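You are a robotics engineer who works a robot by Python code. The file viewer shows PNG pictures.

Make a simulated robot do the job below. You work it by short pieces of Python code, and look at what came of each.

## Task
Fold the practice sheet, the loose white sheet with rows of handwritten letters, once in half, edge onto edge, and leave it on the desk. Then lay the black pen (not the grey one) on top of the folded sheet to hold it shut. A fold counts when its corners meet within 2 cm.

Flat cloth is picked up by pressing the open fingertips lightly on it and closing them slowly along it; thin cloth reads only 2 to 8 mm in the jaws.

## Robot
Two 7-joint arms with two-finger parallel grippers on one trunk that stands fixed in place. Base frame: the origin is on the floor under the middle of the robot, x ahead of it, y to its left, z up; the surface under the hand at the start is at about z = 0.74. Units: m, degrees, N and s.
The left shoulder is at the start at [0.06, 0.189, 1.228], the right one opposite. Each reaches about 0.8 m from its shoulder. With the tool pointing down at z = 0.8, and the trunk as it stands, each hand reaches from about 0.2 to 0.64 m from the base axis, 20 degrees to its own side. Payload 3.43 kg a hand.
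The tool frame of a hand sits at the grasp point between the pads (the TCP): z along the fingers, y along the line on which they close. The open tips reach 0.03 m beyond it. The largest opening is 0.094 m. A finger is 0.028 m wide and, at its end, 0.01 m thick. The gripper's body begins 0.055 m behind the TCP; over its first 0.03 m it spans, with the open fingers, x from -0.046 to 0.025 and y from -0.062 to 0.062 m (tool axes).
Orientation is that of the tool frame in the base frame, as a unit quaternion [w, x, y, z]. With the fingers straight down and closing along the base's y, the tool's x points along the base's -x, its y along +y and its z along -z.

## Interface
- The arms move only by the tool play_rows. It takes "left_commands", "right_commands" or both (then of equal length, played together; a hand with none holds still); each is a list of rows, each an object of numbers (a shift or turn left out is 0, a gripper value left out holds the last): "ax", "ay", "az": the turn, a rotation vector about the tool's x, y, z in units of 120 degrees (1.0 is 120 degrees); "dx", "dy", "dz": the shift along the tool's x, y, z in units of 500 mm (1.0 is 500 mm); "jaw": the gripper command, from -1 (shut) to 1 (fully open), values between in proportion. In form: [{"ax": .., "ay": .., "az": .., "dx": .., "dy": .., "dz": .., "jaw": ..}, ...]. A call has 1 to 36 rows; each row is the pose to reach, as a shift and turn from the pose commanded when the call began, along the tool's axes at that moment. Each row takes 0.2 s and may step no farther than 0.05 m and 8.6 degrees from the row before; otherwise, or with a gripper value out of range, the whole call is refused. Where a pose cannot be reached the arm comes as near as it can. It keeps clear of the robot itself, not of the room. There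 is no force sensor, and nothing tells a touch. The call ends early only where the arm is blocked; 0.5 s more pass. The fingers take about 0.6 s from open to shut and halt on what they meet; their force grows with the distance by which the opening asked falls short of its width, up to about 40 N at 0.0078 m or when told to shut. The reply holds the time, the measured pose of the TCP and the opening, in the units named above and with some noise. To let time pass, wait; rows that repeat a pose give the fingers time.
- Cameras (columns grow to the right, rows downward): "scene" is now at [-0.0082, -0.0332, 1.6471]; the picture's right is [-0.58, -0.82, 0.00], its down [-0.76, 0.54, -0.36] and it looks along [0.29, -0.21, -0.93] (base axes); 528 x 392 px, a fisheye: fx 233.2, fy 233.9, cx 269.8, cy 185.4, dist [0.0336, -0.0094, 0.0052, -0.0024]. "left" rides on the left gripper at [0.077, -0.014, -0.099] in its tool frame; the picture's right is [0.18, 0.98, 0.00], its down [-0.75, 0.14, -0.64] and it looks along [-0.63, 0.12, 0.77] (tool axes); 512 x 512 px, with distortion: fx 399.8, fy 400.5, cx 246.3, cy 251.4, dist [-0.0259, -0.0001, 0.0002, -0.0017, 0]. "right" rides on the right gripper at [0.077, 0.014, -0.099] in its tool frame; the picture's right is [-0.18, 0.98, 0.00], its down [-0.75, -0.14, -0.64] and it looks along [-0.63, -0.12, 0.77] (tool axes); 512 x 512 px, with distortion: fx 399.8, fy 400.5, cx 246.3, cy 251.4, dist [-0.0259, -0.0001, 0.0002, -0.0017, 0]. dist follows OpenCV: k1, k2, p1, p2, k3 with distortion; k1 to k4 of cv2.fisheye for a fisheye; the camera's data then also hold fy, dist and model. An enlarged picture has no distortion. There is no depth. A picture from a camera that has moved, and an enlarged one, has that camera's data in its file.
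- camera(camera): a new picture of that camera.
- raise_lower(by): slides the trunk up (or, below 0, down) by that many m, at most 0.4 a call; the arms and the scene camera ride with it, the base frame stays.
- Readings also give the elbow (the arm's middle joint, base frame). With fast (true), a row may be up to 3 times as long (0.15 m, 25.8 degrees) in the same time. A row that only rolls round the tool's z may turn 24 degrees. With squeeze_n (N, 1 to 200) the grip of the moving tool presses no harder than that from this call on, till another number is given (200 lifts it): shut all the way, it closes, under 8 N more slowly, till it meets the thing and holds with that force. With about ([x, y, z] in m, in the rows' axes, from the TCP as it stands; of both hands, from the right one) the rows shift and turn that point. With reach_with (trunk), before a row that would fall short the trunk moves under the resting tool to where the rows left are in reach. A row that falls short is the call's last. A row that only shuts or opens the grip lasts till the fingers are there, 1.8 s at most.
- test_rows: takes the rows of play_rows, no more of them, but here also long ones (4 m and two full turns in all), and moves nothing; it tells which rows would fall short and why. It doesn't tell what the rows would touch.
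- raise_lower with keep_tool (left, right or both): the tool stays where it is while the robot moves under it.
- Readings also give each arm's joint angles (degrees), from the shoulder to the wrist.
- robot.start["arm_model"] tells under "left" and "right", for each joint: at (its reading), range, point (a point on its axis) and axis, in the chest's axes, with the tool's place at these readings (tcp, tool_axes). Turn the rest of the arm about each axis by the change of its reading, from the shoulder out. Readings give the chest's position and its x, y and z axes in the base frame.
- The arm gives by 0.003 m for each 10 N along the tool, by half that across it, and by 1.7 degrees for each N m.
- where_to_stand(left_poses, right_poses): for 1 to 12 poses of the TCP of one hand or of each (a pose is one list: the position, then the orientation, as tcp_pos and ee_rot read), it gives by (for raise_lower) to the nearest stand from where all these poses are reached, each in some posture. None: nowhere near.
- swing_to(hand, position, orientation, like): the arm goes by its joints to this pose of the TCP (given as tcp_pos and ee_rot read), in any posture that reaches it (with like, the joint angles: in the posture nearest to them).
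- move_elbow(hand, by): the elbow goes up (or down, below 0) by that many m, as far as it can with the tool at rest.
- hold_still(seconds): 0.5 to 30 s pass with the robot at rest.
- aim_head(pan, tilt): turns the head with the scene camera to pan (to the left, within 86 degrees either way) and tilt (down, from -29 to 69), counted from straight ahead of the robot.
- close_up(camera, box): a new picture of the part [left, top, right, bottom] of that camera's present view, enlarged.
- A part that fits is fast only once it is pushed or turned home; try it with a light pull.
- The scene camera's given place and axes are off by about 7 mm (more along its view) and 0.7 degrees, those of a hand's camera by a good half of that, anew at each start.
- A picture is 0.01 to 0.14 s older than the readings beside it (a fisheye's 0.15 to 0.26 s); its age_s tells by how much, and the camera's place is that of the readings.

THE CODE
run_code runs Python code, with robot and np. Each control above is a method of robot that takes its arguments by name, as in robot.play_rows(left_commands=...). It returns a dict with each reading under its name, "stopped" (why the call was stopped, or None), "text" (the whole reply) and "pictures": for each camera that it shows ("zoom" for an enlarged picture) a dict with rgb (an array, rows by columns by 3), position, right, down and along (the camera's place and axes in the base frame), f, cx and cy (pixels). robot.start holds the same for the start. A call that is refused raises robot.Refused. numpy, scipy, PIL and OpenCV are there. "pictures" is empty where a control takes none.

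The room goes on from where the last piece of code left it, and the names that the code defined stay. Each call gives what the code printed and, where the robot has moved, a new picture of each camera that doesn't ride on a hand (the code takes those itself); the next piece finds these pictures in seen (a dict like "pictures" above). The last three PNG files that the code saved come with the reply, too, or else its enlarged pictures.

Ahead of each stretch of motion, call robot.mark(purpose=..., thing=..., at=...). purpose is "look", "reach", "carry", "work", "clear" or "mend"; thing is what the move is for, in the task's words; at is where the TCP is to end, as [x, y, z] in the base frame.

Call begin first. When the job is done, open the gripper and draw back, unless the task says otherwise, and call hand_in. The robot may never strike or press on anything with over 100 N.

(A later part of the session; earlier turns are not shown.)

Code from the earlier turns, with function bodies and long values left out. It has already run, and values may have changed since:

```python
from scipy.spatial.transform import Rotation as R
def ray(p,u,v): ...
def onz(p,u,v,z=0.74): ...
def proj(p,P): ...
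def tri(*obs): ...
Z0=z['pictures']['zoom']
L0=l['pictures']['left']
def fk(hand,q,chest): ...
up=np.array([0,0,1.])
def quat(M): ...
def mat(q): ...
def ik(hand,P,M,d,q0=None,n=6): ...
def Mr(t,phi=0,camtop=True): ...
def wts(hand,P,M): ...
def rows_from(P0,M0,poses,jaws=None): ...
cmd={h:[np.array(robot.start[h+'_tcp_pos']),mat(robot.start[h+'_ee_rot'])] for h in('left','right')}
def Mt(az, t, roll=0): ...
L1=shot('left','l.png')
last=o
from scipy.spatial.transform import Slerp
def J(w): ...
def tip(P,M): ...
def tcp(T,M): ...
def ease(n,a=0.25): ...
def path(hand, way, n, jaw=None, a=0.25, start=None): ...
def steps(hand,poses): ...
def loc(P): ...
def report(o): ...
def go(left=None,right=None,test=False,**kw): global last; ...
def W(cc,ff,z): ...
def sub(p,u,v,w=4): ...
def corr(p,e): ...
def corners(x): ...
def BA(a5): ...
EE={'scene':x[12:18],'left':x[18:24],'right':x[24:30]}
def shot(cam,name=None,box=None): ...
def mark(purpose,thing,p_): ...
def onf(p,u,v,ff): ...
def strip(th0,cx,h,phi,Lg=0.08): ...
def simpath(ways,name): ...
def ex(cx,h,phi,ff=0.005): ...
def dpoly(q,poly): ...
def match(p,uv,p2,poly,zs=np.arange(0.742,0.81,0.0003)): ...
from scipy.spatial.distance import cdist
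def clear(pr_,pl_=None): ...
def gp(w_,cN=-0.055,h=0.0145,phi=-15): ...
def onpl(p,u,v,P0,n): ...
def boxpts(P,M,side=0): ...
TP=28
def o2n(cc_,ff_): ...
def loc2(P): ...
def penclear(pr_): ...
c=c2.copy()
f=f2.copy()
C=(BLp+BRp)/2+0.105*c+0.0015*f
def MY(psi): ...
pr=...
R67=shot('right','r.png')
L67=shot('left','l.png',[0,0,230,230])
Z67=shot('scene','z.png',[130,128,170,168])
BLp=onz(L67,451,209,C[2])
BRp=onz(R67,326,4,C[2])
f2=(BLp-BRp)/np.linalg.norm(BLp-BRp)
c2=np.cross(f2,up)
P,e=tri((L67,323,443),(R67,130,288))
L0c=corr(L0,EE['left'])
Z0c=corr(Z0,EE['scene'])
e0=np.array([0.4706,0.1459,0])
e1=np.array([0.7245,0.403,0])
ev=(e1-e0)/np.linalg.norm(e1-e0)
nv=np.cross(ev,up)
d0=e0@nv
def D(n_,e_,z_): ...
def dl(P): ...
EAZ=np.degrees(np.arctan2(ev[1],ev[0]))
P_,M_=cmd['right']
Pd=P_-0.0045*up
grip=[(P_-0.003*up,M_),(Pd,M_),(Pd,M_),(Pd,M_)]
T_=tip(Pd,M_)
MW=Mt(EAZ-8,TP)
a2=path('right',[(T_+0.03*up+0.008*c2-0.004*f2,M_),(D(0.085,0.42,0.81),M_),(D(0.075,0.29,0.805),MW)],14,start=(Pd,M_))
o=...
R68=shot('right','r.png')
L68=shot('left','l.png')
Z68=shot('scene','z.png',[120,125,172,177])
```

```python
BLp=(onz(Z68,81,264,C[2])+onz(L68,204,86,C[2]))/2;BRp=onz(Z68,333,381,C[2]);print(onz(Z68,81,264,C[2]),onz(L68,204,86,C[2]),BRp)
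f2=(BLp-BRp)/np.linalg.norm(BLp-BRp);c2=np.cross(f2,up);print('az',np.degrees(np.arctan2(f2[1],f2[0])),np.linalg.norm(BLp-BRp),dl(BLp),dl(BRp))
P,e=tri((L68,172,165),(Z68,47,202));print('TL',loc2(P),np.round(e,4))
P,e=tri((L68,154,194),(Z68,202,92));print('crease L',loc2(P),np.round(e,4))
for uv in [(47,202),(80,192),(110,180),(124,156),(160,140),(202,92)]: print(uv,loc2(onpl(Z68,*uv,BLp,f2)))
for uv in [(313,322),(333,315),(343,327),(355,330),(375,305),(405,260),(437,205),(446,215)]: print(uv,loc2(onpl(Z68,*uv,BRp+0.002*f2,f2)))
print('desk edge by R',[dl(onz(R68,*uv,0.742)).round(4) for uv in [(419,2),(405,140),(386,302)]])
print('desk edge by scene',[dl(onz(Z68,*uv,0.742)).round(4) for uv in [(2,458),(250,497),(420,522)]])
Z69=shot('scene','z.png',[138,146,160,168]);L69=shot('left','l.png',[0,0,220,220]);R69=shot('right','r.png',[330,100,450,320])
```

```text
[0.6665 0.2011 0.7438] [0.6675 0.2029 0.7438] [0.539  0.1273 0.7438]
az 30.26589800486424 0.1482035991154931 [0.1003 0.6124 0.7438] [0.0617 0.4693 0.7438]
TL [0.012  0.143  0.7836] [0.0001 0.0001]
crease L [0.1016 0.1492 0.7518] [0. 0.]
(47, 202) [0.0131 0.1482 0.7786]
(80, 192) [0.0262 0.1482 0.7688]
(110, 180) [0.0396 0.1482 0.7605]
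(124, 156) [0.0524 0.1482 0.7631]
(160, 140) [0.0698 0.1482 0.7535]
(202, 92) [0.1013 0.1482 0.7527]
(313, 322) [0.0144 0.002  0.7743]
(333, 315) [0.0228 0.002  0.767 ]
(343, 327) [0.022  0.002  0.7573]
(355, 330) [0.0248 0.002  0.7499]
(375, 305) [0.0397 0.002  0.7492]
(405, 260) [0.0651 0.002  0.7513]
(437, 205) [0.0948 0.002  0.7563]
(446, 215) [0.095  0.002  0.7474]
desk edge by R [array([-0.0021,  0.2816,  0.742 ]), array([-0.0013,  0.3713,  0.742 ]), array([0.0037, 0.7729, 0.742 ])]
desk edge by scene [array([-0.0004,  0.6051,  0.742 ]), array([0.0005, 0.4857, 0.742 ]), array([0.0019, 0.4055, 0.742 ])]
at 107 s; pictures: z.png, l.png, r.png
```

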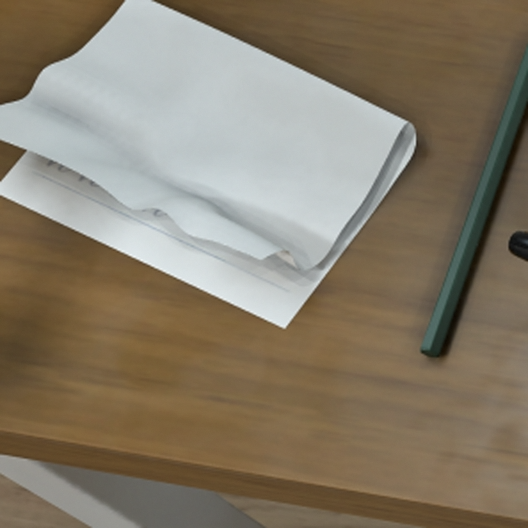

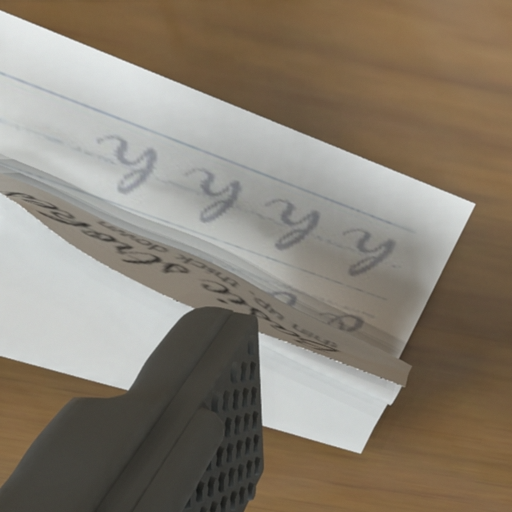

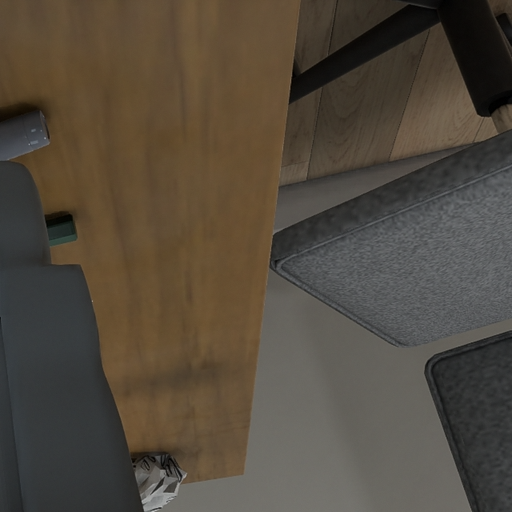

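```python
def S(cc_,ff_,z_): P=BRp+cc_*c2+ff_*f2;return np.array([P[0],P[1],z_])
SAZ=np.degrees(np.arctan2(f2[1],f2[0]))
def both(pl_): return [round(float(cdist(boxpts(*p_,-1),boxpts(*cmd['right'],1)).min()),3) for p_ in pl_[0]]
def pen_vs(pl_):
    P_,M_=cmd['right'];a_=M_@np.array([-np.cos(np.radians(TP)),0,np.sin(np.radians(TP))])
    pts=np.array([tip(P_,M_)+s_*a_ for s_ in np.linspace(-0.076,0.063,25)])
    return [round(float(cdist(pts,boxpts(*p_,-1)).min())-0.0065,3) for p_ in pl_[0]]
def Mphi(az,t,phi):
    a=np.array([np.cos(np.radians(az)),np.sin(np.radians(az)),0]);cc=np.cross(a,up)
    M=Mt(az,t);ax_=np.cross(-up,cc)
    return R.from_rotvec(ax_*np.radians(phi)).as_matrix()@M
for t_ in (8,12,16):
    M=Mt(SAZ,t_);print(t_,ik('left',tcp(S(0.037,0.034,0.745),M),M,0.213,n=2),ik('left',tcp(S(0.042,0.04,0.79),M),M,0.213,n=2)[0])
for t_,ph in ((0,0),(0,38),(6,0)):
    M=Mphi(EAZ,t_,ph);print(t_,ph,M[:,2]@nv,ik('left',tcp(D(0,0.5,0.742),M),M,0.213,n=2))
MA=Mt(SAZ,14)
Mmid=Slerp([0,1],R.from_matrix([cmd['left'][1],MA]))(0.8).as_matrix()
pl=path('left',[(S(0.046,0.05,0.80),Mmid),(S(0.042,0.036,0.775),MA),(S(0.036,0.036,0.7445),MA)],18)
pl=(pl[0],[J(max(0,0.094*(1-(i+1)/10))) for i in range(18)])
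print([loc2(tip(*p_)).round(3).tolist() for p_ in pl[0]])
print(both(pl),pen_vs(pl));go(left=pl,test=True)
```

```text
8 (np.float64(0.0001587142844971599), array([-10.5021,  55.5797,   9.3731,  69.5953,  -8.0931,  39.7788,
        46.7299])) 0.00014946576342218635
12 (np.float64(0.00019621327413714887), array([-11.7258,  52.5562,  12.5454,  71.9136, -13.9714,  34.9309,
        52.8963])) 0.00016824185875895117
16 (np.float64(0.00026563891490471005), array([-12.9913,  49.0906,  17.4079,  72.5996, -21.4055,  31.0026,
        60.7089])) 0.00021340085876458362
0 0 0.0 (np.float64(0.00013776073236484085), array([ 0.5328, 46.3096, 13.7271, 84.1555,  0.0374, 35.9363, 44.7931]))
0 38 0.6156614753256584 (np.float64(0.00041811474712354573), array([ 16.7196,  21.6588,  58.8691,  74.0037,  82.1395,  33.0395,
       -45.9341]))
6 0 -3.601163257429864e-18 (np.float64(0.00021436005425742836), array([-1.7301, 42.3922, 17.7899, 86.6725, -8.8931, 29.4751, 54.688 ]))
[[-0.021, 0.162, 0.805], [-0.016, 0.156, 0.805], [-0.009, 0.148, 0.805], [0.0, 0.136, 0.805], [0.011, 0.122, 0.805], [0.021, 0.108, 0.804], [0.029, 0.096, 0.804], [0.036, 0.085, 0.803], [0.041, 0.074, 0.803], [0.045, 0.065, 0.802], [0.046, 0.057, 0.801], [0.046, 0.05, 0.8], [0.045, 0.043, 0.794], [0.043, 0.038, 0.781], [0.041, 0.035, 0.769], [0.038, 0.035, 0.756], [0.037, 0.036, 0.748], [0.036, 0.036, 0.744]]
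[0.284, 0.276, 0.262, 0.244, 0.223, 0.191, 0.161, 0.135, 0.113, 0.097, 0.085, 0.077, 0.07, 0.064, 0.063, 0.065, 0.068, 0.069] [0.236, 0.228, 0.215, 0.197, 0.177, 0.16, 0.146, 0.125, 0.107, 0.094, 0.086, 0.082, 0.076, 0.066, 0.054, 0.042, 0.033, 0.031]
left max step (np.float64(0.01925687769135724), np.float64(6.175643055677861))
every row is in reach
at 107 s; pictures: scene
```

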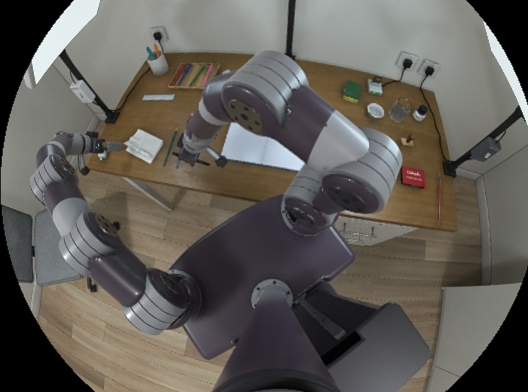

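```python
MA=Mt(SAZ,0)
Mmid=Slerp([0,1],R.from_matrix([cmd['left'][1],MA]))(0.8).as_matrix()
pl=path('left',[(S(0.046,0.045,0.80),Mmid),(S(0.042,0.03,0.775),MA),(S(0.036,0.03,0.7408),MA)],19)
pl=(pl[0],[J(max(0,0.094*(1-(i+1)/10))) for i in range(19)])
def byF(Fp,az,phi,w_):
    # pose of the tip centre when the far finger's inner tip edge is at Fp
    M=Mphi(az,0,phi);return (Fp+0.5*w_*M[:,1],M)
print(MA[:,1]@c2)
Fp=S(0.036,0.03,0.7408)
ws=[0.004,0.009,0.014,0.019,0.024,0.024];phs=[-3,-4,-4,-4,-2,0]
op=[(tcp(*byF(Fp,SAZ,ph,w_)),byF(Fp,SAZ,ph,w_)[1]) for w_,ph in zip(ws,phs)]
full=(pl[0]+op,pl[1]+[J(w_) for w_ in ws])
print(min(both(full)),min(pen_vs(full)))
t=robot.test_rows(left_commands=rows_from(*cmd['left'],*full))['text'];print(t,steps('left',full[0]))
if 'every row' in t:
    mark('mend','practice sheet',full)
    o=go(left=full,squeeze_n=40)
L70=shot('left','l.png');R70=shot('right','r.png',[200,140,400,340]);Z70=shot('scene','z.png',[120,128,172,180])
```

```text
-1.0
0.093 0.061
every row is in reach (np.float64(0.0178846308713271), np.float64(6.166021286041707))
left tip(c,f,z) [-0.1045 -0.0228  0.7418] meas-cmd mm [1.2 1.4 1. ] rot [ 0.2  -0.3  -0.14] w 0.0234 [-7.4, 56.7, 11.3, 63.4, -0.4, 48.3, 37.8]
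right tip(c,f,z) [-0.1051 -0.2304  0.8073] meas-cmd mm [-1.1 -2.9  2.3] rot [0.15 0.07 0.07] w 0.0095 [-22.2, -14.0, 72.7, 87.9, 49.0, 9.4, -62.1]
stopped None t 112.6 chest [0.0011, 0.0004, 1.0147]
["left joints allow a turn about the tool's z of: [210.0, -130.0]"]
at 113 s; pictures: scene, l.png, r.png, z.png
```

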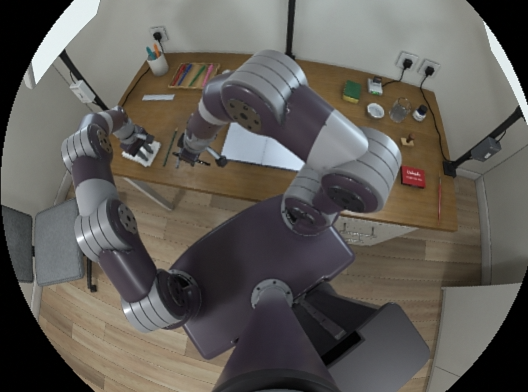

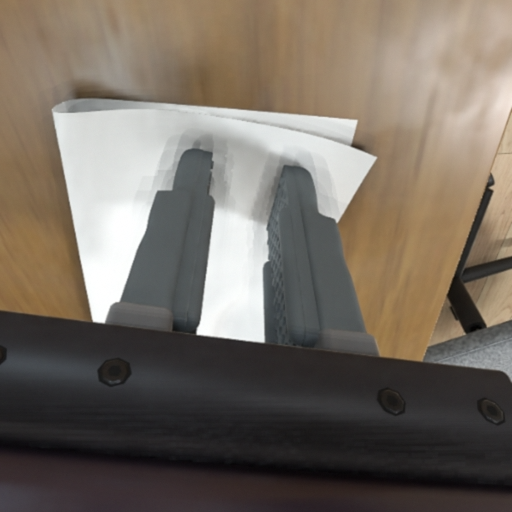

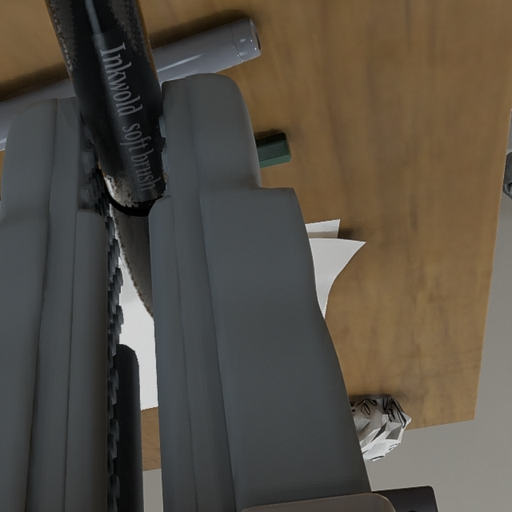

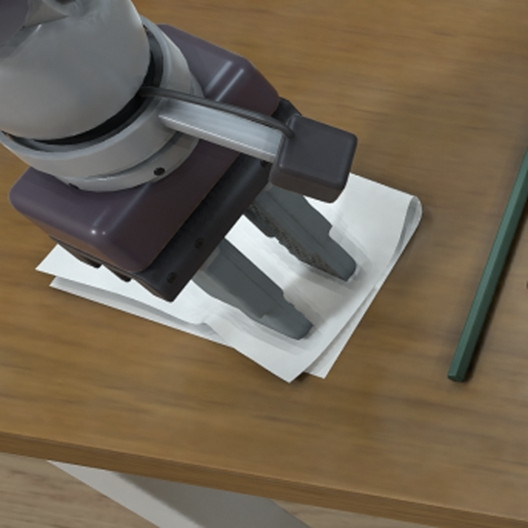

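```python
BR1=onz(L70,357,120,0.7438);TR1,e=tri((L70,376,157),(Z70,290,383));BL1=onz(Z70,49,286,C[2]);BR2=onz(Z70,324,378,C[2])
print('BR',loc2(BR1),loc2(BR2),'TR',loc2(TR1),np.round(e,4),loc2(onz(L70,376,157,0.745)),'BL',loc2(BL1))
P_=np.array(last['left_tcp_pos']);M_=mat(last['left_ee_rot']);T_=tip(P_,M_)
print('F inner',loc2(T_-0.0117*M_[:,1]),'N inner',loc2(T_+0.0117*M_[:,1]))
print('seen F',loc2(onz(L70,212,152,0.7438)),'seen N',loc2(onz(L70,283,165,0.7438)))
print('az',np.degrees(np.arctan2(*(BL1-BR2)[[1,0]])))
```

```text
BR [-0.0108 -0.0041  0.7438] [-0.01   -0.004   0.7438] TR [-0.0197  0.0048  0.7491] [0.0004 0.0004] [-0.0218  0.007   0.745 ] BL [-0.025   0.1428  0.7438]
F inner [0.0351 0.0319 0.7418] N inner [0.0117 0.032  0.7418]
seen F [0.0354 0.0164 0.7438] seen N [0.0095 0.0168 0.7438]
az 36.10793851274511
at 113 s; pictures: none, as the robot has not moved
```

```python
print(dl(Fp))
w_=0.024
def seqF(lst):
    return [(tcp(*byF(F_,az,ph,ww)),byF(F_,az,ph,ww)[1]) for F_,az,ph,ww in lst],[J(x_[3]) for x_ in lst]
F0=Fp.copy();F0[2]=0.7393;F1=D(0.0225,0.50,0.7393)
ss=ease(12)
lst=[(F0,SAZ,0,w_)]+[(F0+(F1-F0)*s_,SAZ+(EAZ-SAZ)*min(1,s_*1.35),0,w_) for s_ in ss]
pl=seqF(lst)
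print(min(both(pl)),min(pen_vs(pl)))
t=robot.test_rows(left_commands=rows_from(*cmd['left'],*pl))['text'];print(t)
if 'every row' in t:
    mark('mend','practice sheet',pl)
    o=go(left=pl)
L71=shot('left','l.png');R71=shot('right','r.png',[290,140,450,300]);Z71=shot('scene','z.png',[115,135,172,192])
```

```text
[0.1043 0.4889 0.7408]
0.096 0.061
every row is in reach
left tip(c,f,z) [-0.1872 -0.0204  0.7413] meas-cmd mm [1.6 2.1 2. ] rot [-0.03 -0.51 -0.18] w 0.0238 [-0.2, 44.4, 18.8, 79.0, 0.0, 37.2, 45.4]
right tip(c,f,z) [-0.1051 -0.2304  0.8073] meas-cmd mm [-1.2 -2.9  2.3] rot [0.15 0.07 0.07] w 0.0095 [-22.1, -14.0, 72.6, 87.9, 48.9, 9.5, -62.1]
stopped None t 115.6 chest [0.0008, 0.0005, 1.0147]
["left joints allow a turn about the tool's z of: [210.0, -120.0]"]
at 116 s; pictures: scene, l.png, r.png, z.png
```

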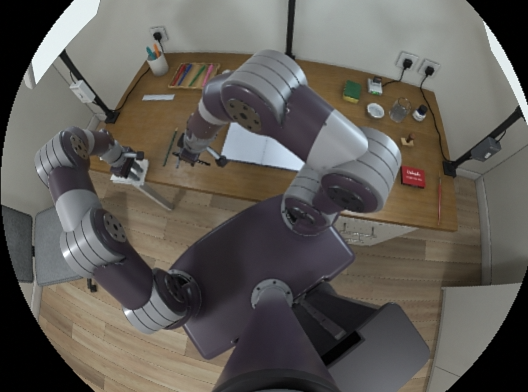

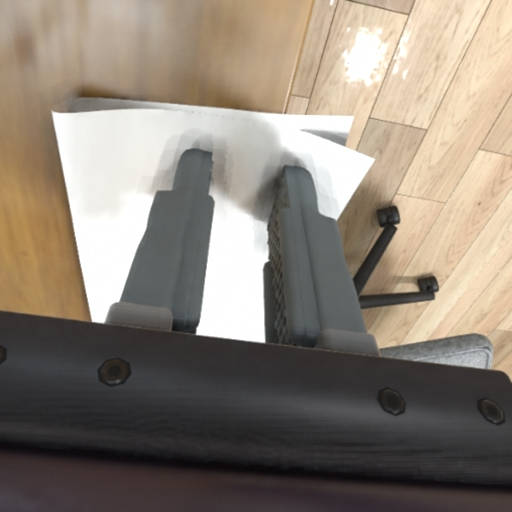

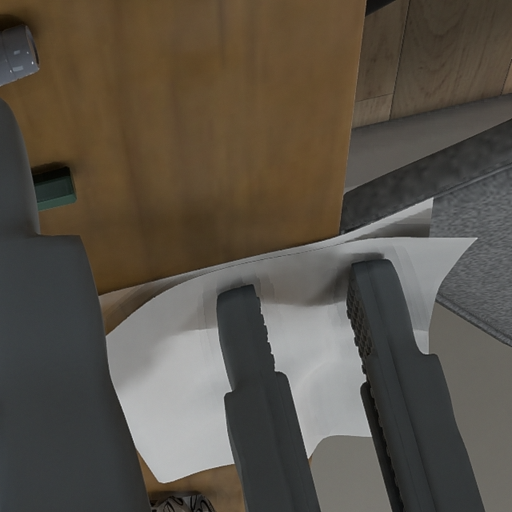

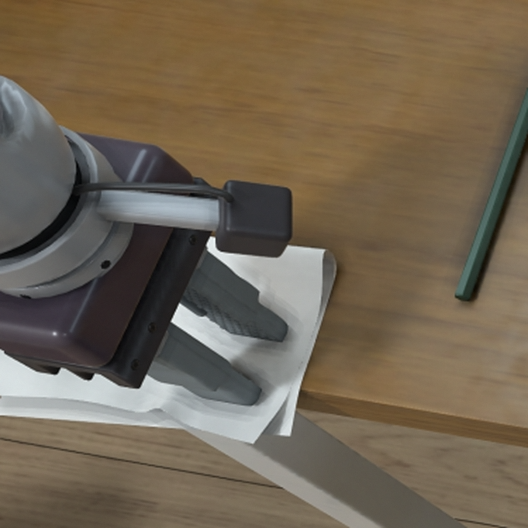

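```python
print('edge',dl(onz(L71,283,112,0.742)),'BR',dl(onz(L71,354,116,0.7438)),'TR',dl(onz(L71,374,159,0.746)))
ss=ease(8)
lst=[(F1,EAZ,31*s_,0.024+0.008*min(1,s_*1.3)) for s_ in ss]+[(F1,EAZ,31,0.032)]*3
pl=seqF(lst)
print(min(both(pl)),min(pen_vs(pl)))
t=robot.test_rows(left_commands=rows_from(*cmd['left'],*pl))['text'];print(t)
if 'every row' in t:
    mark('mend','practice sheet',pl)
    o=go(left=pl)
L72=shot('left','l.png');R72=shot('right','r.png',[300,140,460,300]);Z72=shot('scene','z.png',[110,140,167,197])
```

```text
edge [0.0017 0.4718 0.742 ] BR [-0.0215  0.4681  0.7438] TR [-0.033   0.4807  0.746 ]
0.1 0.08
every row is in reach
left tip(c,f,z) [-0.1894 -0.0208  0.7335] meas-cmd mm [1.3 2.4 2.3] rot [-0.14 -0.29 -0.4 ] w 0.0316 [12.8, 27.3, 48.9, 77.5, 73.8, 27.3, -35.4]
right tip(c,f,z) [-0.1053 -0.2304  0.8074] meas-cmd mm [-1.4 -2.7  2.4] rot [ 0.08 -0.08  0.04] w 0.0095 [-22.1, -13.9, 72.8, 87.7, 49.0, 9.5, -62.1]
stopped None t 117.9 chest [0.0012, 0.0011, 1.0154]
["left joints allow a turn about the tool's z of: [170.0, -230.0]"]
at 118 s; pictures: scene, l.png, r.png, z.png
```

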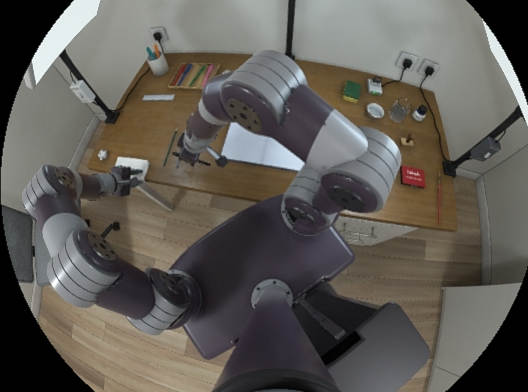

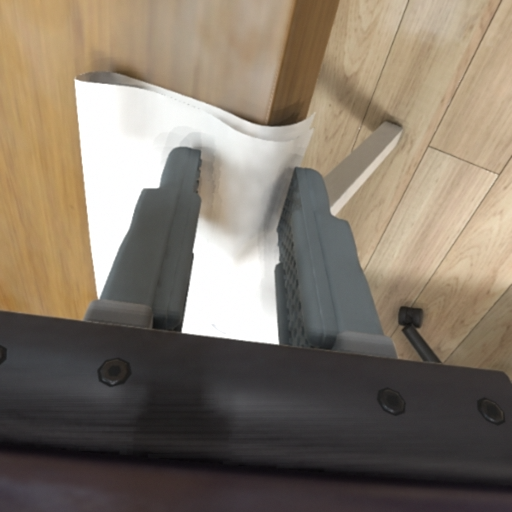

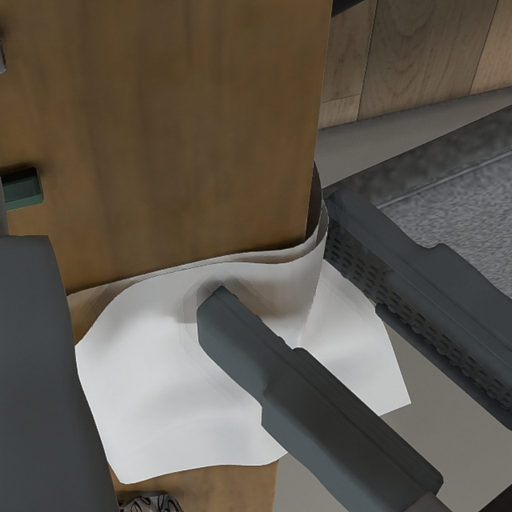

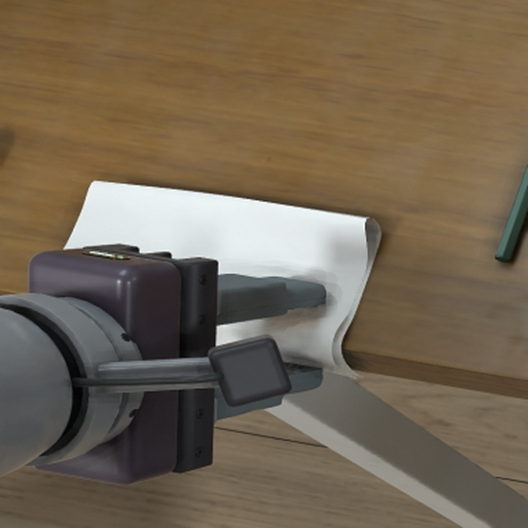

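```python
ss=ease(8)
lst=[(F1+up*0.009*max(0,np.sin(np.radians(-(31-43*s_)))),EAZ,31-43*s_,0.032-0.004*s_) for s_ in ss]
pl=seqF(lst)
t=robot.test_rows(left_commands=rows_from(*cmd['left'],*pl))['text'];print(t,min(both(pl)),min(pen_vs(pl)))
if 'every row' in t:
    mark('mend','practice sheet',pl)
    o=go(left=pl)
L73=shot('left','l.png');R73=shot('right','r.png',[300,140,460,300]);Z73=shot('scene','z.png',[110,140,167,197])
```

```text
every row is in reach 0.1 0.065
left tip(c,f,z) [-0.1899 -0.0217  0.7463] meas-cmd mm [0.1 2.2 2.3] rot [-0.13 -0.44 -0.24] w 0.0278 [-4.1, 55.0, 7.4, 74.4, -9.8, 52.5, 55.8]
right tip(c,f,z) [-0.1053 -0.2306  0.8074] meas-cmd mm [-1.4 -2.9  2.4] rot [0.15 0.07 0.07] w 0.0095 [-22.1, -14.0, 72.8, 87.7, 49.0, 9.4, -62.1]
stopped None t 120.1 chest [0.0015, 0.0008, 1.0154]
["left joints allow a turn about the tool's z of: [220.0, -110.0]"]
at 120 s; pictures: scene, l.png, r.png, z.png
```

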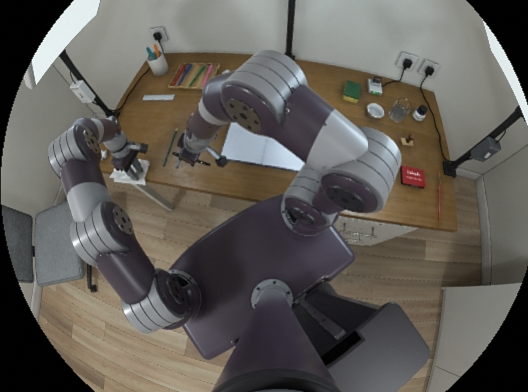

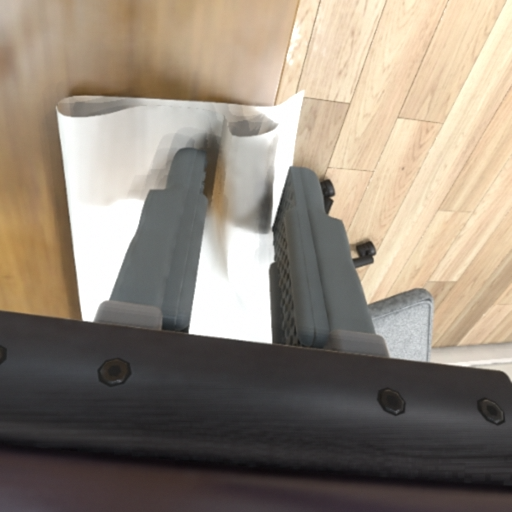

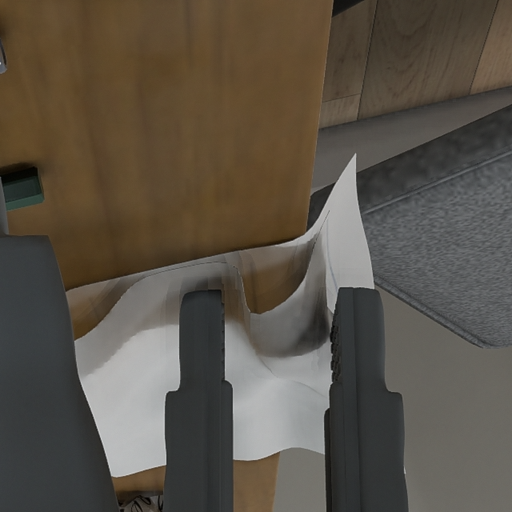

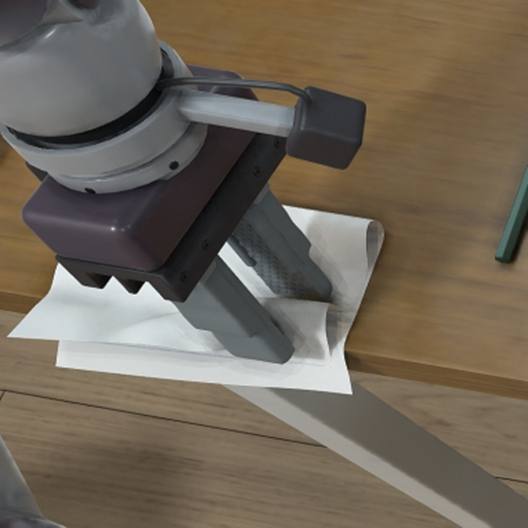

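```python
Fh=lst[-1][0]
ss=ease(6)
lst=[(Fh+up*(-0.0006*s_),EAZ,-12+3*s_,0.028+0.042*s_) for s_ in ss]
pl=seqF(lst)
t=robot.test_rows(left_commands=rows_from(*cmd['left'],*pl))['text'];print(t,min(both(pl)),min(pen_vs(pl)))
if 'every row' in t:
    mark('mend','practice sheet',pl)
    o=go(left=pl)
L74=shot('left','l.png');R74=shot('right','r.png',[300,140,460,300]);Z74=shot('scene','z.png',[110,140,167,197])
```

```text
every row is in reach 0.1 0.066
left tip(c,f,z) [-0.2094 -0.0223  0.7468] meas-cmd mm [1.5 1.8 0.8] rot [-0.21 -0.84 -0.34] w 0.0699 [-1.5, 49.3, 10.3, 81.5, -8.4, 44.9, 52.9]
right tip(c,f,z) [-0.1059 -0.2298  0.808 ] meas-cmd mm [-1.2 -1.9  3. ] rot [0.15 0.07 0.07] w 0.0095 [-22.1, -14.0, 72.8, 87.8, 49.0, 9.5, -62.1]
stopped None t 121.5 chest [0.0023, 0.0005, 1.0143]
["left joints allow a turn about the tool's z of: [220.0, -120.0]"]
at 122 s; pictures: scene, l.png, r.png, z.png
```

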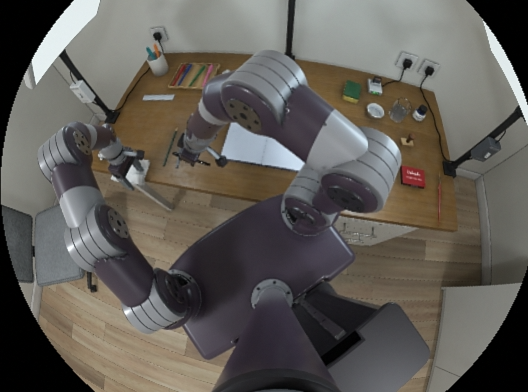

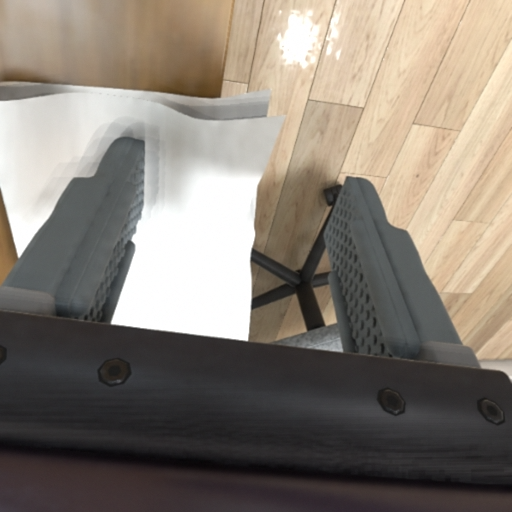

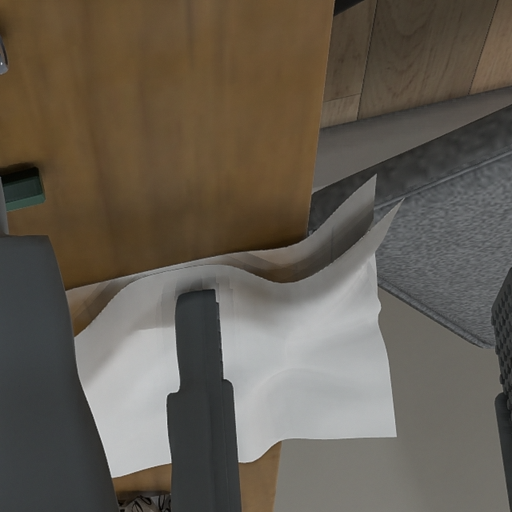

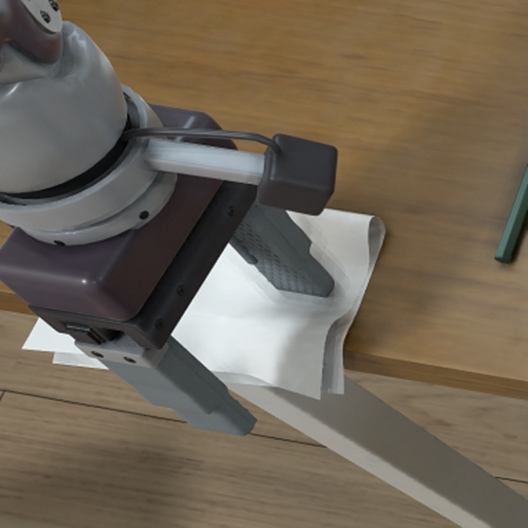

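```python
P,e=tri((R74,396,437),(Z74,20,349));print('TL',dl(P),np.round(e,4))
P1,e=tri((R74,405,198),(Z74,319,399));print('TR',dl(P1),np.round(e,4))
P2,e=tri((R74,377,174),(Z74,344,394));print('BR',dl(P2),np.round(e,4),np.linalg.norm(P1-P2))
Fh=lst[-1][0].copy();Fh[2]-=0.0012
F2=D(0.118,0.50,Fh[2])
ss=ease(12)
lst=[(Fh,EAZ,-9,0.07)]+[(Fh+(F2-Fh)*s_+up*(-0.0008*s_),EAZ,-9+4*s_,0.07) for s_ in ss]
pl=seqF(lst)
t=robot.test_rows(left_commands=rows_from(*cmd['left'],*pl))['text'];print(t,min(both(pl)),min(pen_vs(pl)))
if 'every row' in t:
    mark('carry','practice sheet',pl)
    o=go(left=pl)
L75=shot('left','l.png');Z75=shot('scene','z.png',[120,125,175,180])
```

```text
TL [-0.0309  0.6141  0.7601] [0.0003 0.0003]
TR [-0.025   0.476   0.7368] [0.0003 0.0003]
BR [-0.0189  0.4682  0.7322] [0.0001 0.0001] 0.010972807392519076
every row is in reach 0.1 0.066
left tip(c,f,z) [-0.1145 -0.0175  0.744 ] meas-cmd mm [-0.1  0.1  2.4] rot [-0.11 -0.4  -0.04] w 0.0694 [-7.3, 62.7, 3.5, 62.4, -3.6, 55.0, 54.8]
right tip(c,f,z) [-0.1063 -0.23    0.8083] meas-cmd mm [-1.7 -1.6  3.3] rot [ 0.   -0.1  -0.09] w 0.0095 [-22.1, -13.9, 72.8, 87.7, 49.0, 9.5, -62.1]
stopped None t 124.4 chest [-0.0004, 0.0005, 1.0156]
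["left joints allow a turn about the tool's z of: [220.0, -110.0]"]
at 124 s; pictures: scene, l.png, z.png
```

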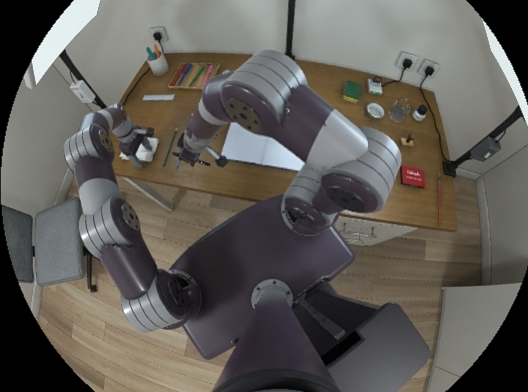

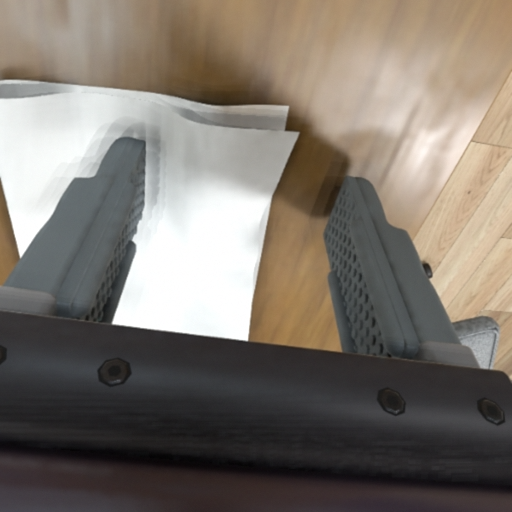

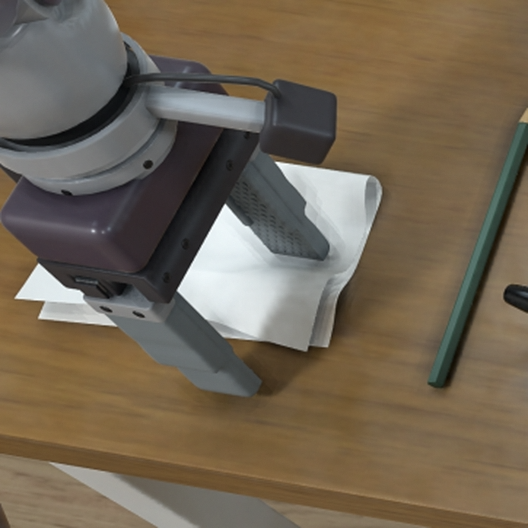

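```python
T_=tip(*cmd['left'])
ME=Mt(EAZ-12,5)
pl=path('left',[(T_+0.035*up-0.012*nv+0.006*ev,Mt(EAZ,0)),(D(0.02,0.59,0.82),Mt(EAZ-6,2)),(D(-0.04,0.67,0.84),ME)],11,jaw=1)
t=robot.test_rows(left_commands=rows_from(*cmd['left'],*pl))['text'];print(t,min(both(pl)),min(pen_vs(pl)))
if 'every row' in t:
    mark('clear','practice sheet',pl)
    o=go(left=pl)
Z76=shot('scene','z.png',[122,128,168,174]);R76=shot('right','r.png',[220,170,380,330]);L76=shot('left','l.png')
```

```text
left hand would fall short: row 7, 8, 9, 10, 11 (row 7: joint 6 at its end (1 is at the shoulder); short by 0.03 m and 2.0 degrees; the last pose is in reach with the trunk moved by 0.05 m; with reach_with the robot looks for a place from which the rows are in reach) 0.108 0.073
at 124 s; pictures: scene, z.png, r.png, l.png
```

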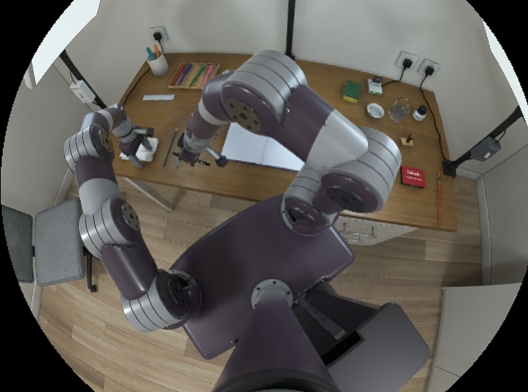

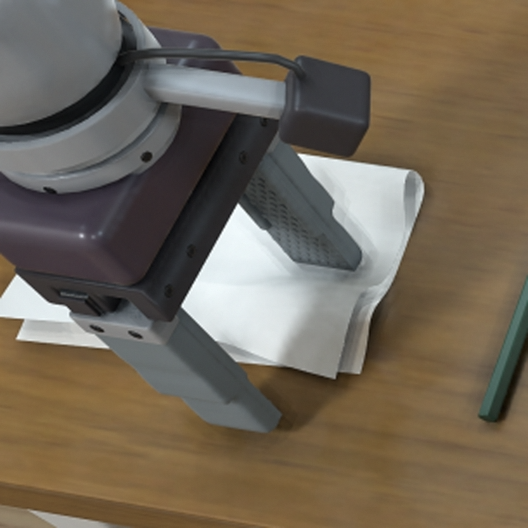

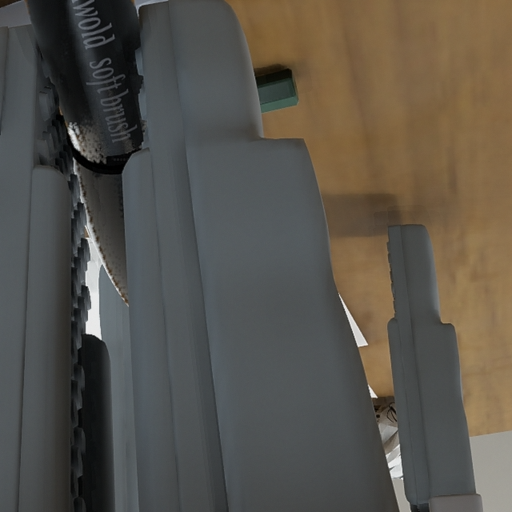

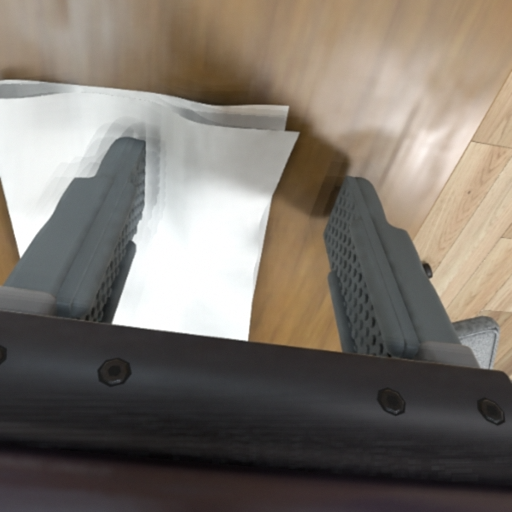

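```python
ME=Mt(-40,25)
Mm_=Slerp([0,1],R.from_matrix([cmd['left'][1],ME]))([0.1,0.55]).as_matrix()
pl=path('left',[(T_+0.03*up-0.008*nv+0.004*ev,Mm_[0]),(D(0.04,0.565,0.805),Mm_[1]),(D(0.02,0.63,0.815),ME)],16,jaw=1)
t=robot.test_rows(left_commands=rows_from(*cmd['left'],*pl))['text'];print(t,min(both(pl)),min(pen_vs(pl)),steps('left',pl[0]))
print([round(float(min((P_+M_@np.array([x_,y_,0.03]))[2] for x_ in(-0.011,0.011) for y_ in(-0.057,0.057))),3) for P_,M_ in pl[0]])
if 'every row' in t:
    mark('clear','practice sheet',pl)
    o=go(left=pl)
    Z76=shot('scene','z.png',[122,128,168,174]);L76=shot('left','l.png')
```

```text
every row is in reach 0.104 0.071 (np.float64(0.01570080009365534), np.float64(7.4520411743527))
[0.74, 0.752, 0.767, 0.778, 0.787, 0.792, 0.796, 0.799, 0.801, 0.803, 0.805, 0.807, 0.809, 0.81, 0.81, 0.81]
left tip(c,f,z) [-0.1871  0.1079  0.8161] meas-cmd mm [0.6 0.2 1.1] rot [ 0.17 -0.27 -0.07] w 0.0916 [16.7, 48.5, 10.8, 69.4, 32.1, 41.3, -79.4]
right tip(c,f,z) [-0.1065 -0.2303  0.808 ] meas-cmd mm [-2.  -1.7  3. ] rot [-0.06 -0.01  0.02] w 0.0095 [-22.2, -14.1, 72.8, 87.8, 49.0, 9.4, -62.1]
stopped None t 128.5 chest [0.0012, 0.0003, 1.0153]
["left joints allow a turn about the tool's z of: [90.0, -250.0]"]
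at 129 s; pictures: scene, z.png, l.png
```

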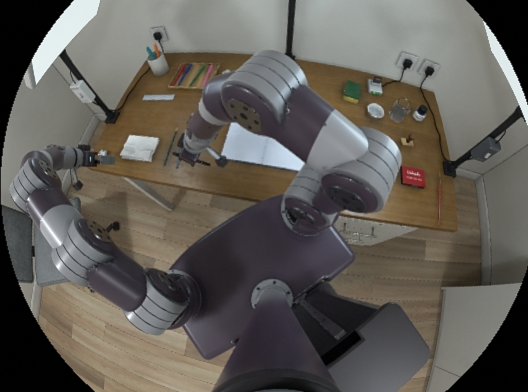

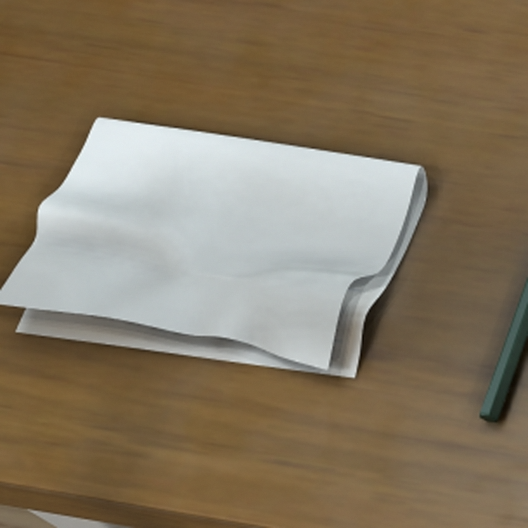

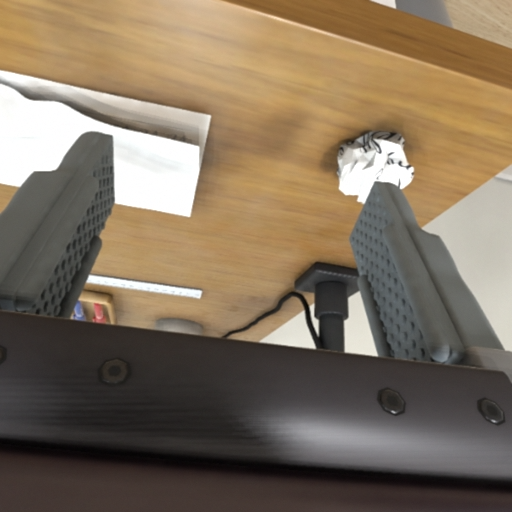

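```python
Z77=shot('scene','z.png',[118,128,164,174]);L77=shot('left','l.png',[0,30,240,270])
BLp,e=tri((L76,211,115),(Z76,14,331));print('BL',dl(BLp),np.round(e,4))
BLp=onz(L76,211,115,0.7438);BRp=onz(Z76,356,378,0.7438)
f2=(BLp-BRp)/np.linalg.norm(BLp-BRp);c2=np.cross(f2,up);print('az',np.degrees(np.arctan2(f2[1],f2[0])),np.linalg.norm(BLp-BRp),dl(BLp),dl(BRp))
P,e=tri((L76,199,146),(Z76,-2,303));print('TL',loc2(P),np.round(e,4))
P,e=tri((L76,190,217),(Z76,98,117));print('crease L',loc2(P),np.round(e,4))
for uv in [(-2,303),(20,265),(37,232),(39,207),(65,180),(98,117)]: print(uv,loc2(onpl(Z76,*uv,BLp,f2)))
for uv in [(327,370),(337,325),(345,292),(355,278),(377,274),(400,235),(419,166),(427,185)]: print(uv,loc2(onpl(Z76,*uv,BRp+0.002*f2,f2)))
for uv in [(356,378),(361,335),(367,310),(390,278),(410,240)]: print('base',uv,loc2(onpl(Z76,*uv,BRp,f2)))
pZ=[(-2,303),(80,312),(130,321),(195,335),(240,336),(270,350),(327,370)]
for uv in [(170,138),(120,127),(85,114),(60,102),(30,98),(2,83)]: print('edge',uv,loc2(onz(L76,*uv,min([(dpoly(proj(Z76,onz(L76,*uv,z_)),pZ),z_) for z_ in np.arange(0.74,0.78,0.0003)])[1])))
```

```text
BL [0.0666 0.6192 0.7414] [0.0003 0.0003]
az 47.457242706501894 0.15046481584877014 [0.0637 0.6189 0.7438] [0.0692 0.4685 0.7438]
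TL [0.007  0.1463 0.7602] [0.0007 0.0007]
crease L [0.1038 0.1484 0.7516] [0.0004 0.0004]
(-2, 303) [0.0088 0.1505 0.755 ]
(20, 265) [0.0282 0.1505 0.7531]
(37, 232) [0.0447 0.1505 0.7523]
(39, 207) [0.0542 0.1505 0.7567]
(65, 180) [0.0717 0.1505 0.7505]
(98, 117) [0.1051 0.1505 0.7488]
(327, 370) [-0.0049  0.002   0.7593]
(337, 325) [0.0135 0.002  0.7635]
(345, 292) [0.0273 0.002  0.7662]
(355, 278) [0.0354 0.002  0.7637]
(377, 274) [0.0443 0.002  0.752 ]
(400, 235) [0.0662 0.002  0.7473]
(419, 166) [0.0977 0.002  0.7518]
(427, 185) [0.0942 0.002  0.7425]
base (356, 378) [-0.      0.      0.7438]
base (361, 335) [ 0.0165 -0.      0.7505]
base (367, 310) [ 0.0271 -0.      0.7526]
base (390, 278) [0.0461 0.     0.7463]
base (410, 240) [0.0667 0.     0.743 ]
edge (170, 138) [0.0069 0.1305 0.7595]
edge (120, 127) [0.0074 0.1035 0.7583]
edge (85, 114) [0.0075 0.0842 0.7541]
edge (60, 102) [0.0082 0.0697 0.7487]
edge (30, 98) [0.01   0.0537 0.7484]
edge (2, 83) [0.0075 0.0388 0.7442]
at 129 s; pictures: z.png, l.png
```

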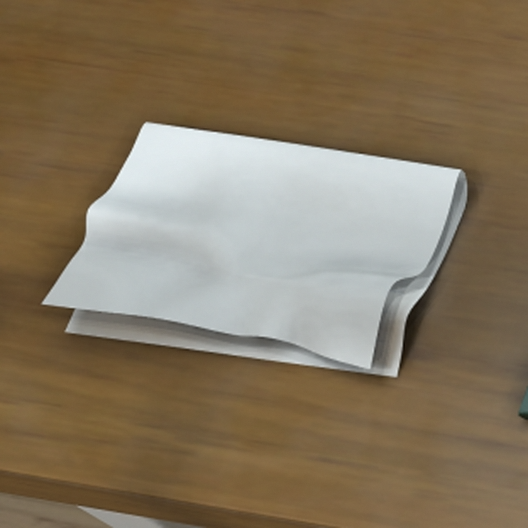

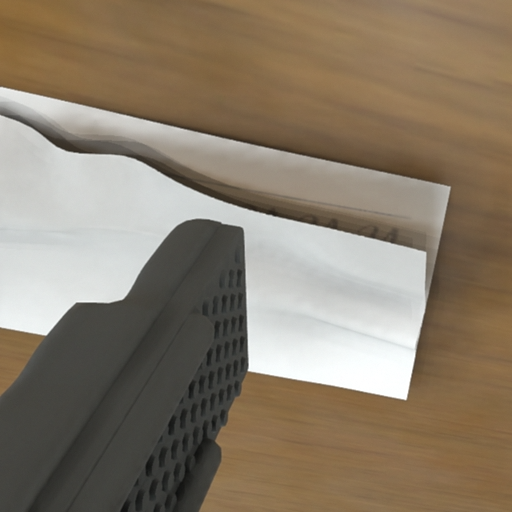

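```python
SAZ=np.degrees(np.arctan2(f2[1],f2[0]))
MF=Mt(SAZ+10,TP)
tg=S(0.039,0.082,0.7505)
pr=path('right',[(tg+0.045*up-0.04*f2,MF),(tg+0.022*up,MF),(tg,MF)],16)
print([loc2(tip(*p_)).round(3).tolist() for p_ in pr[0]])
print(min(clear(pr)),min(penclear(pr)))
t=robot.test_rows(right_commands=rows_from(*cmd['right'],*pr))['text'];print(t,steps('right',pr[0]))
if 'every row' in t:
    mark('carry','black pen',pr)
    o=go(right=pr)
    R78=shot('right','r.png');L78=shot('left','l.png',[0,30,260,290]);Z78=shot('scene','z.png',[118,128,168,178])
```

```text
[[0.0, -0.175, 0.805], [0.003, -0.166, 0.805], [0.008, -0.149, 0.805], [0.013, -0.127, 0.805], [0.019, -0.102, 0.804], [0.024, -0.078, 0.803], [0.028, -0.054, 0.803], [0.032, -0.03, 0.801], [0.035, -0.007, 0.8], [0.037, 0.015, 0.798], [0.039, 0.037, 0.796], [0.039, 0.063, 0.789], [0.039, 0.081, 0.776], [0.039, 0.082, 0.764], [0.039, 0.082, 0.754], [0.039, 0.082, 0.75]]
0.063 0.068
every row is in reach (np.float64(0.026503391530778988), np.float64(2.1835351280520414))
left tip(c,f,z) [-0.1872  0.1085  0.8156] meas-cmd mm [1.  0.7 0.6] rot [ 0.17 -0.27 -0.07] w 0.0916 [16.7, 47.5, 12.9, 68.4, 32.1, 41.2, -79.4]
right tip(c,f,z) [-0.0969  0.0358  0.7511] meas-cmd mm [-0.3  0.4  0.6] rot [-0.15  0.23 -0.08] w 0.0095 [-26.4, 68.0, 17.8, 31.4, 21.9, 40.5, -45.0]
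stopped None t 132.0 chest [0.0025, 0.0004, 1.0168]
["right joints allow a turn about the tool's z of: [220.0, -130.0]"]
at 132 s; pictures: scene, r.png, l.png, z.png
```

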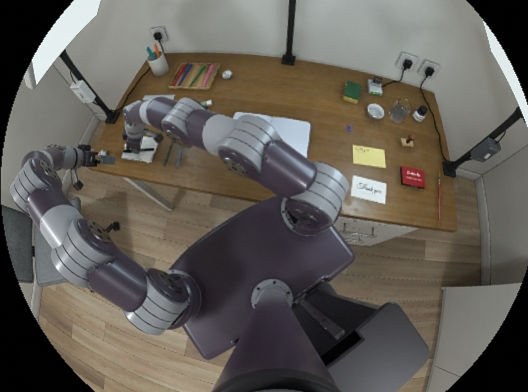

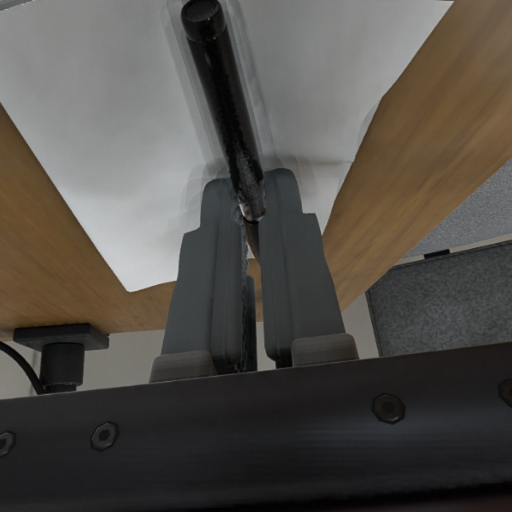

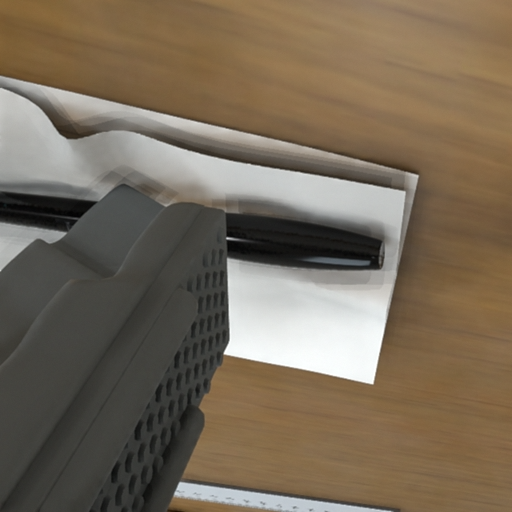

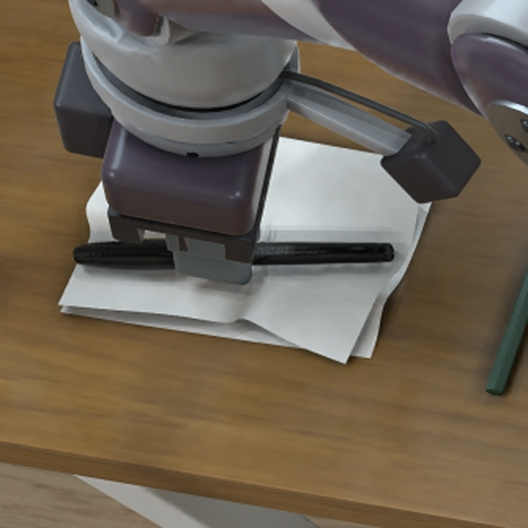

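```python
P_,M_=cmd['right']
a0=[(P_+dz_*up,M_) for dz_ in(0.0005,0.001,0.002)]
T_=tip(*a0[-1])
a1=path('right',[(T_+0.025*up-0.008*f2,M_),(S(0.035,-0.03,0.825),Mt(SAZ,25))],11,start=a0[-1])
pr=(a0+a1[0],[J(w_) for w_ in (0.012,0.017,0.022,0.024,0.025,0.028,0.036,0.048,0.06,0.072,0.084,0.094,0.094,0.094)])
print([loc2(tip(*p_)).round(3).tolist() for p_ in pr[0]])
t=robot.test_rows(right_commands=rows_from(*cmd['right'],*pr))['text'];print(t,min(clear(pr)))
if 'every row' in t:
    mark('clear','black pen',pr)
    o=go(right=pr)
    R79=shot('right','r.png');L79=shot('left','l.png',[0,30,260,290]);Z79=shot('scene','z.png',[116,126,166,176])
```

```text
[[0.039, 0.082, 0.751], [0.039, 0.082, 0.752], [0.039, 0.082, 0.752], [0.039, 0.081, 0.756], [0.039, 0.079, 0.766], [0.039, 0.073, 0.778], [0.039, 0.065, 0.789], [0.039, 0.054, 0.799], [0.038, 0.04, 0.808], [0.037, 0.024, 0.816], [0.037, 0.006, 0.821], [0.036, -0.013, 0.824], [0.035, -0.026, 0.825], [0.035, -0.03, 0.825]]
every row is in reach 0.068
left tip(c,f,z) [-0.1871  0.1085  0.8156] meas-cmd mm [1.  0.6 0.6] rot [ 0.17 -0.27 -0.07] w 0.0916 [16.7, 47.6, 12.8, 68.2, 32.1, 41.3, -79.4]
right tip(c,f,z) [-0.0886 -0.0777  0.8274] meas-cmd mm [-2.  -0.6  2.3] rot [ 0.02 -0.27  0.38] w 0.0939 [-24.4, 27.3, 38.5, 65.1, 21.2, 27.3, -40.4]
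stopped None t 135.5 chest [0.002, 0.0001, 1.0168]
["right joints allow a turn about the tool's z of: [210.0, -130.0]"]
at 136 s; pictures: scene, r.png, l.png, z.png
```

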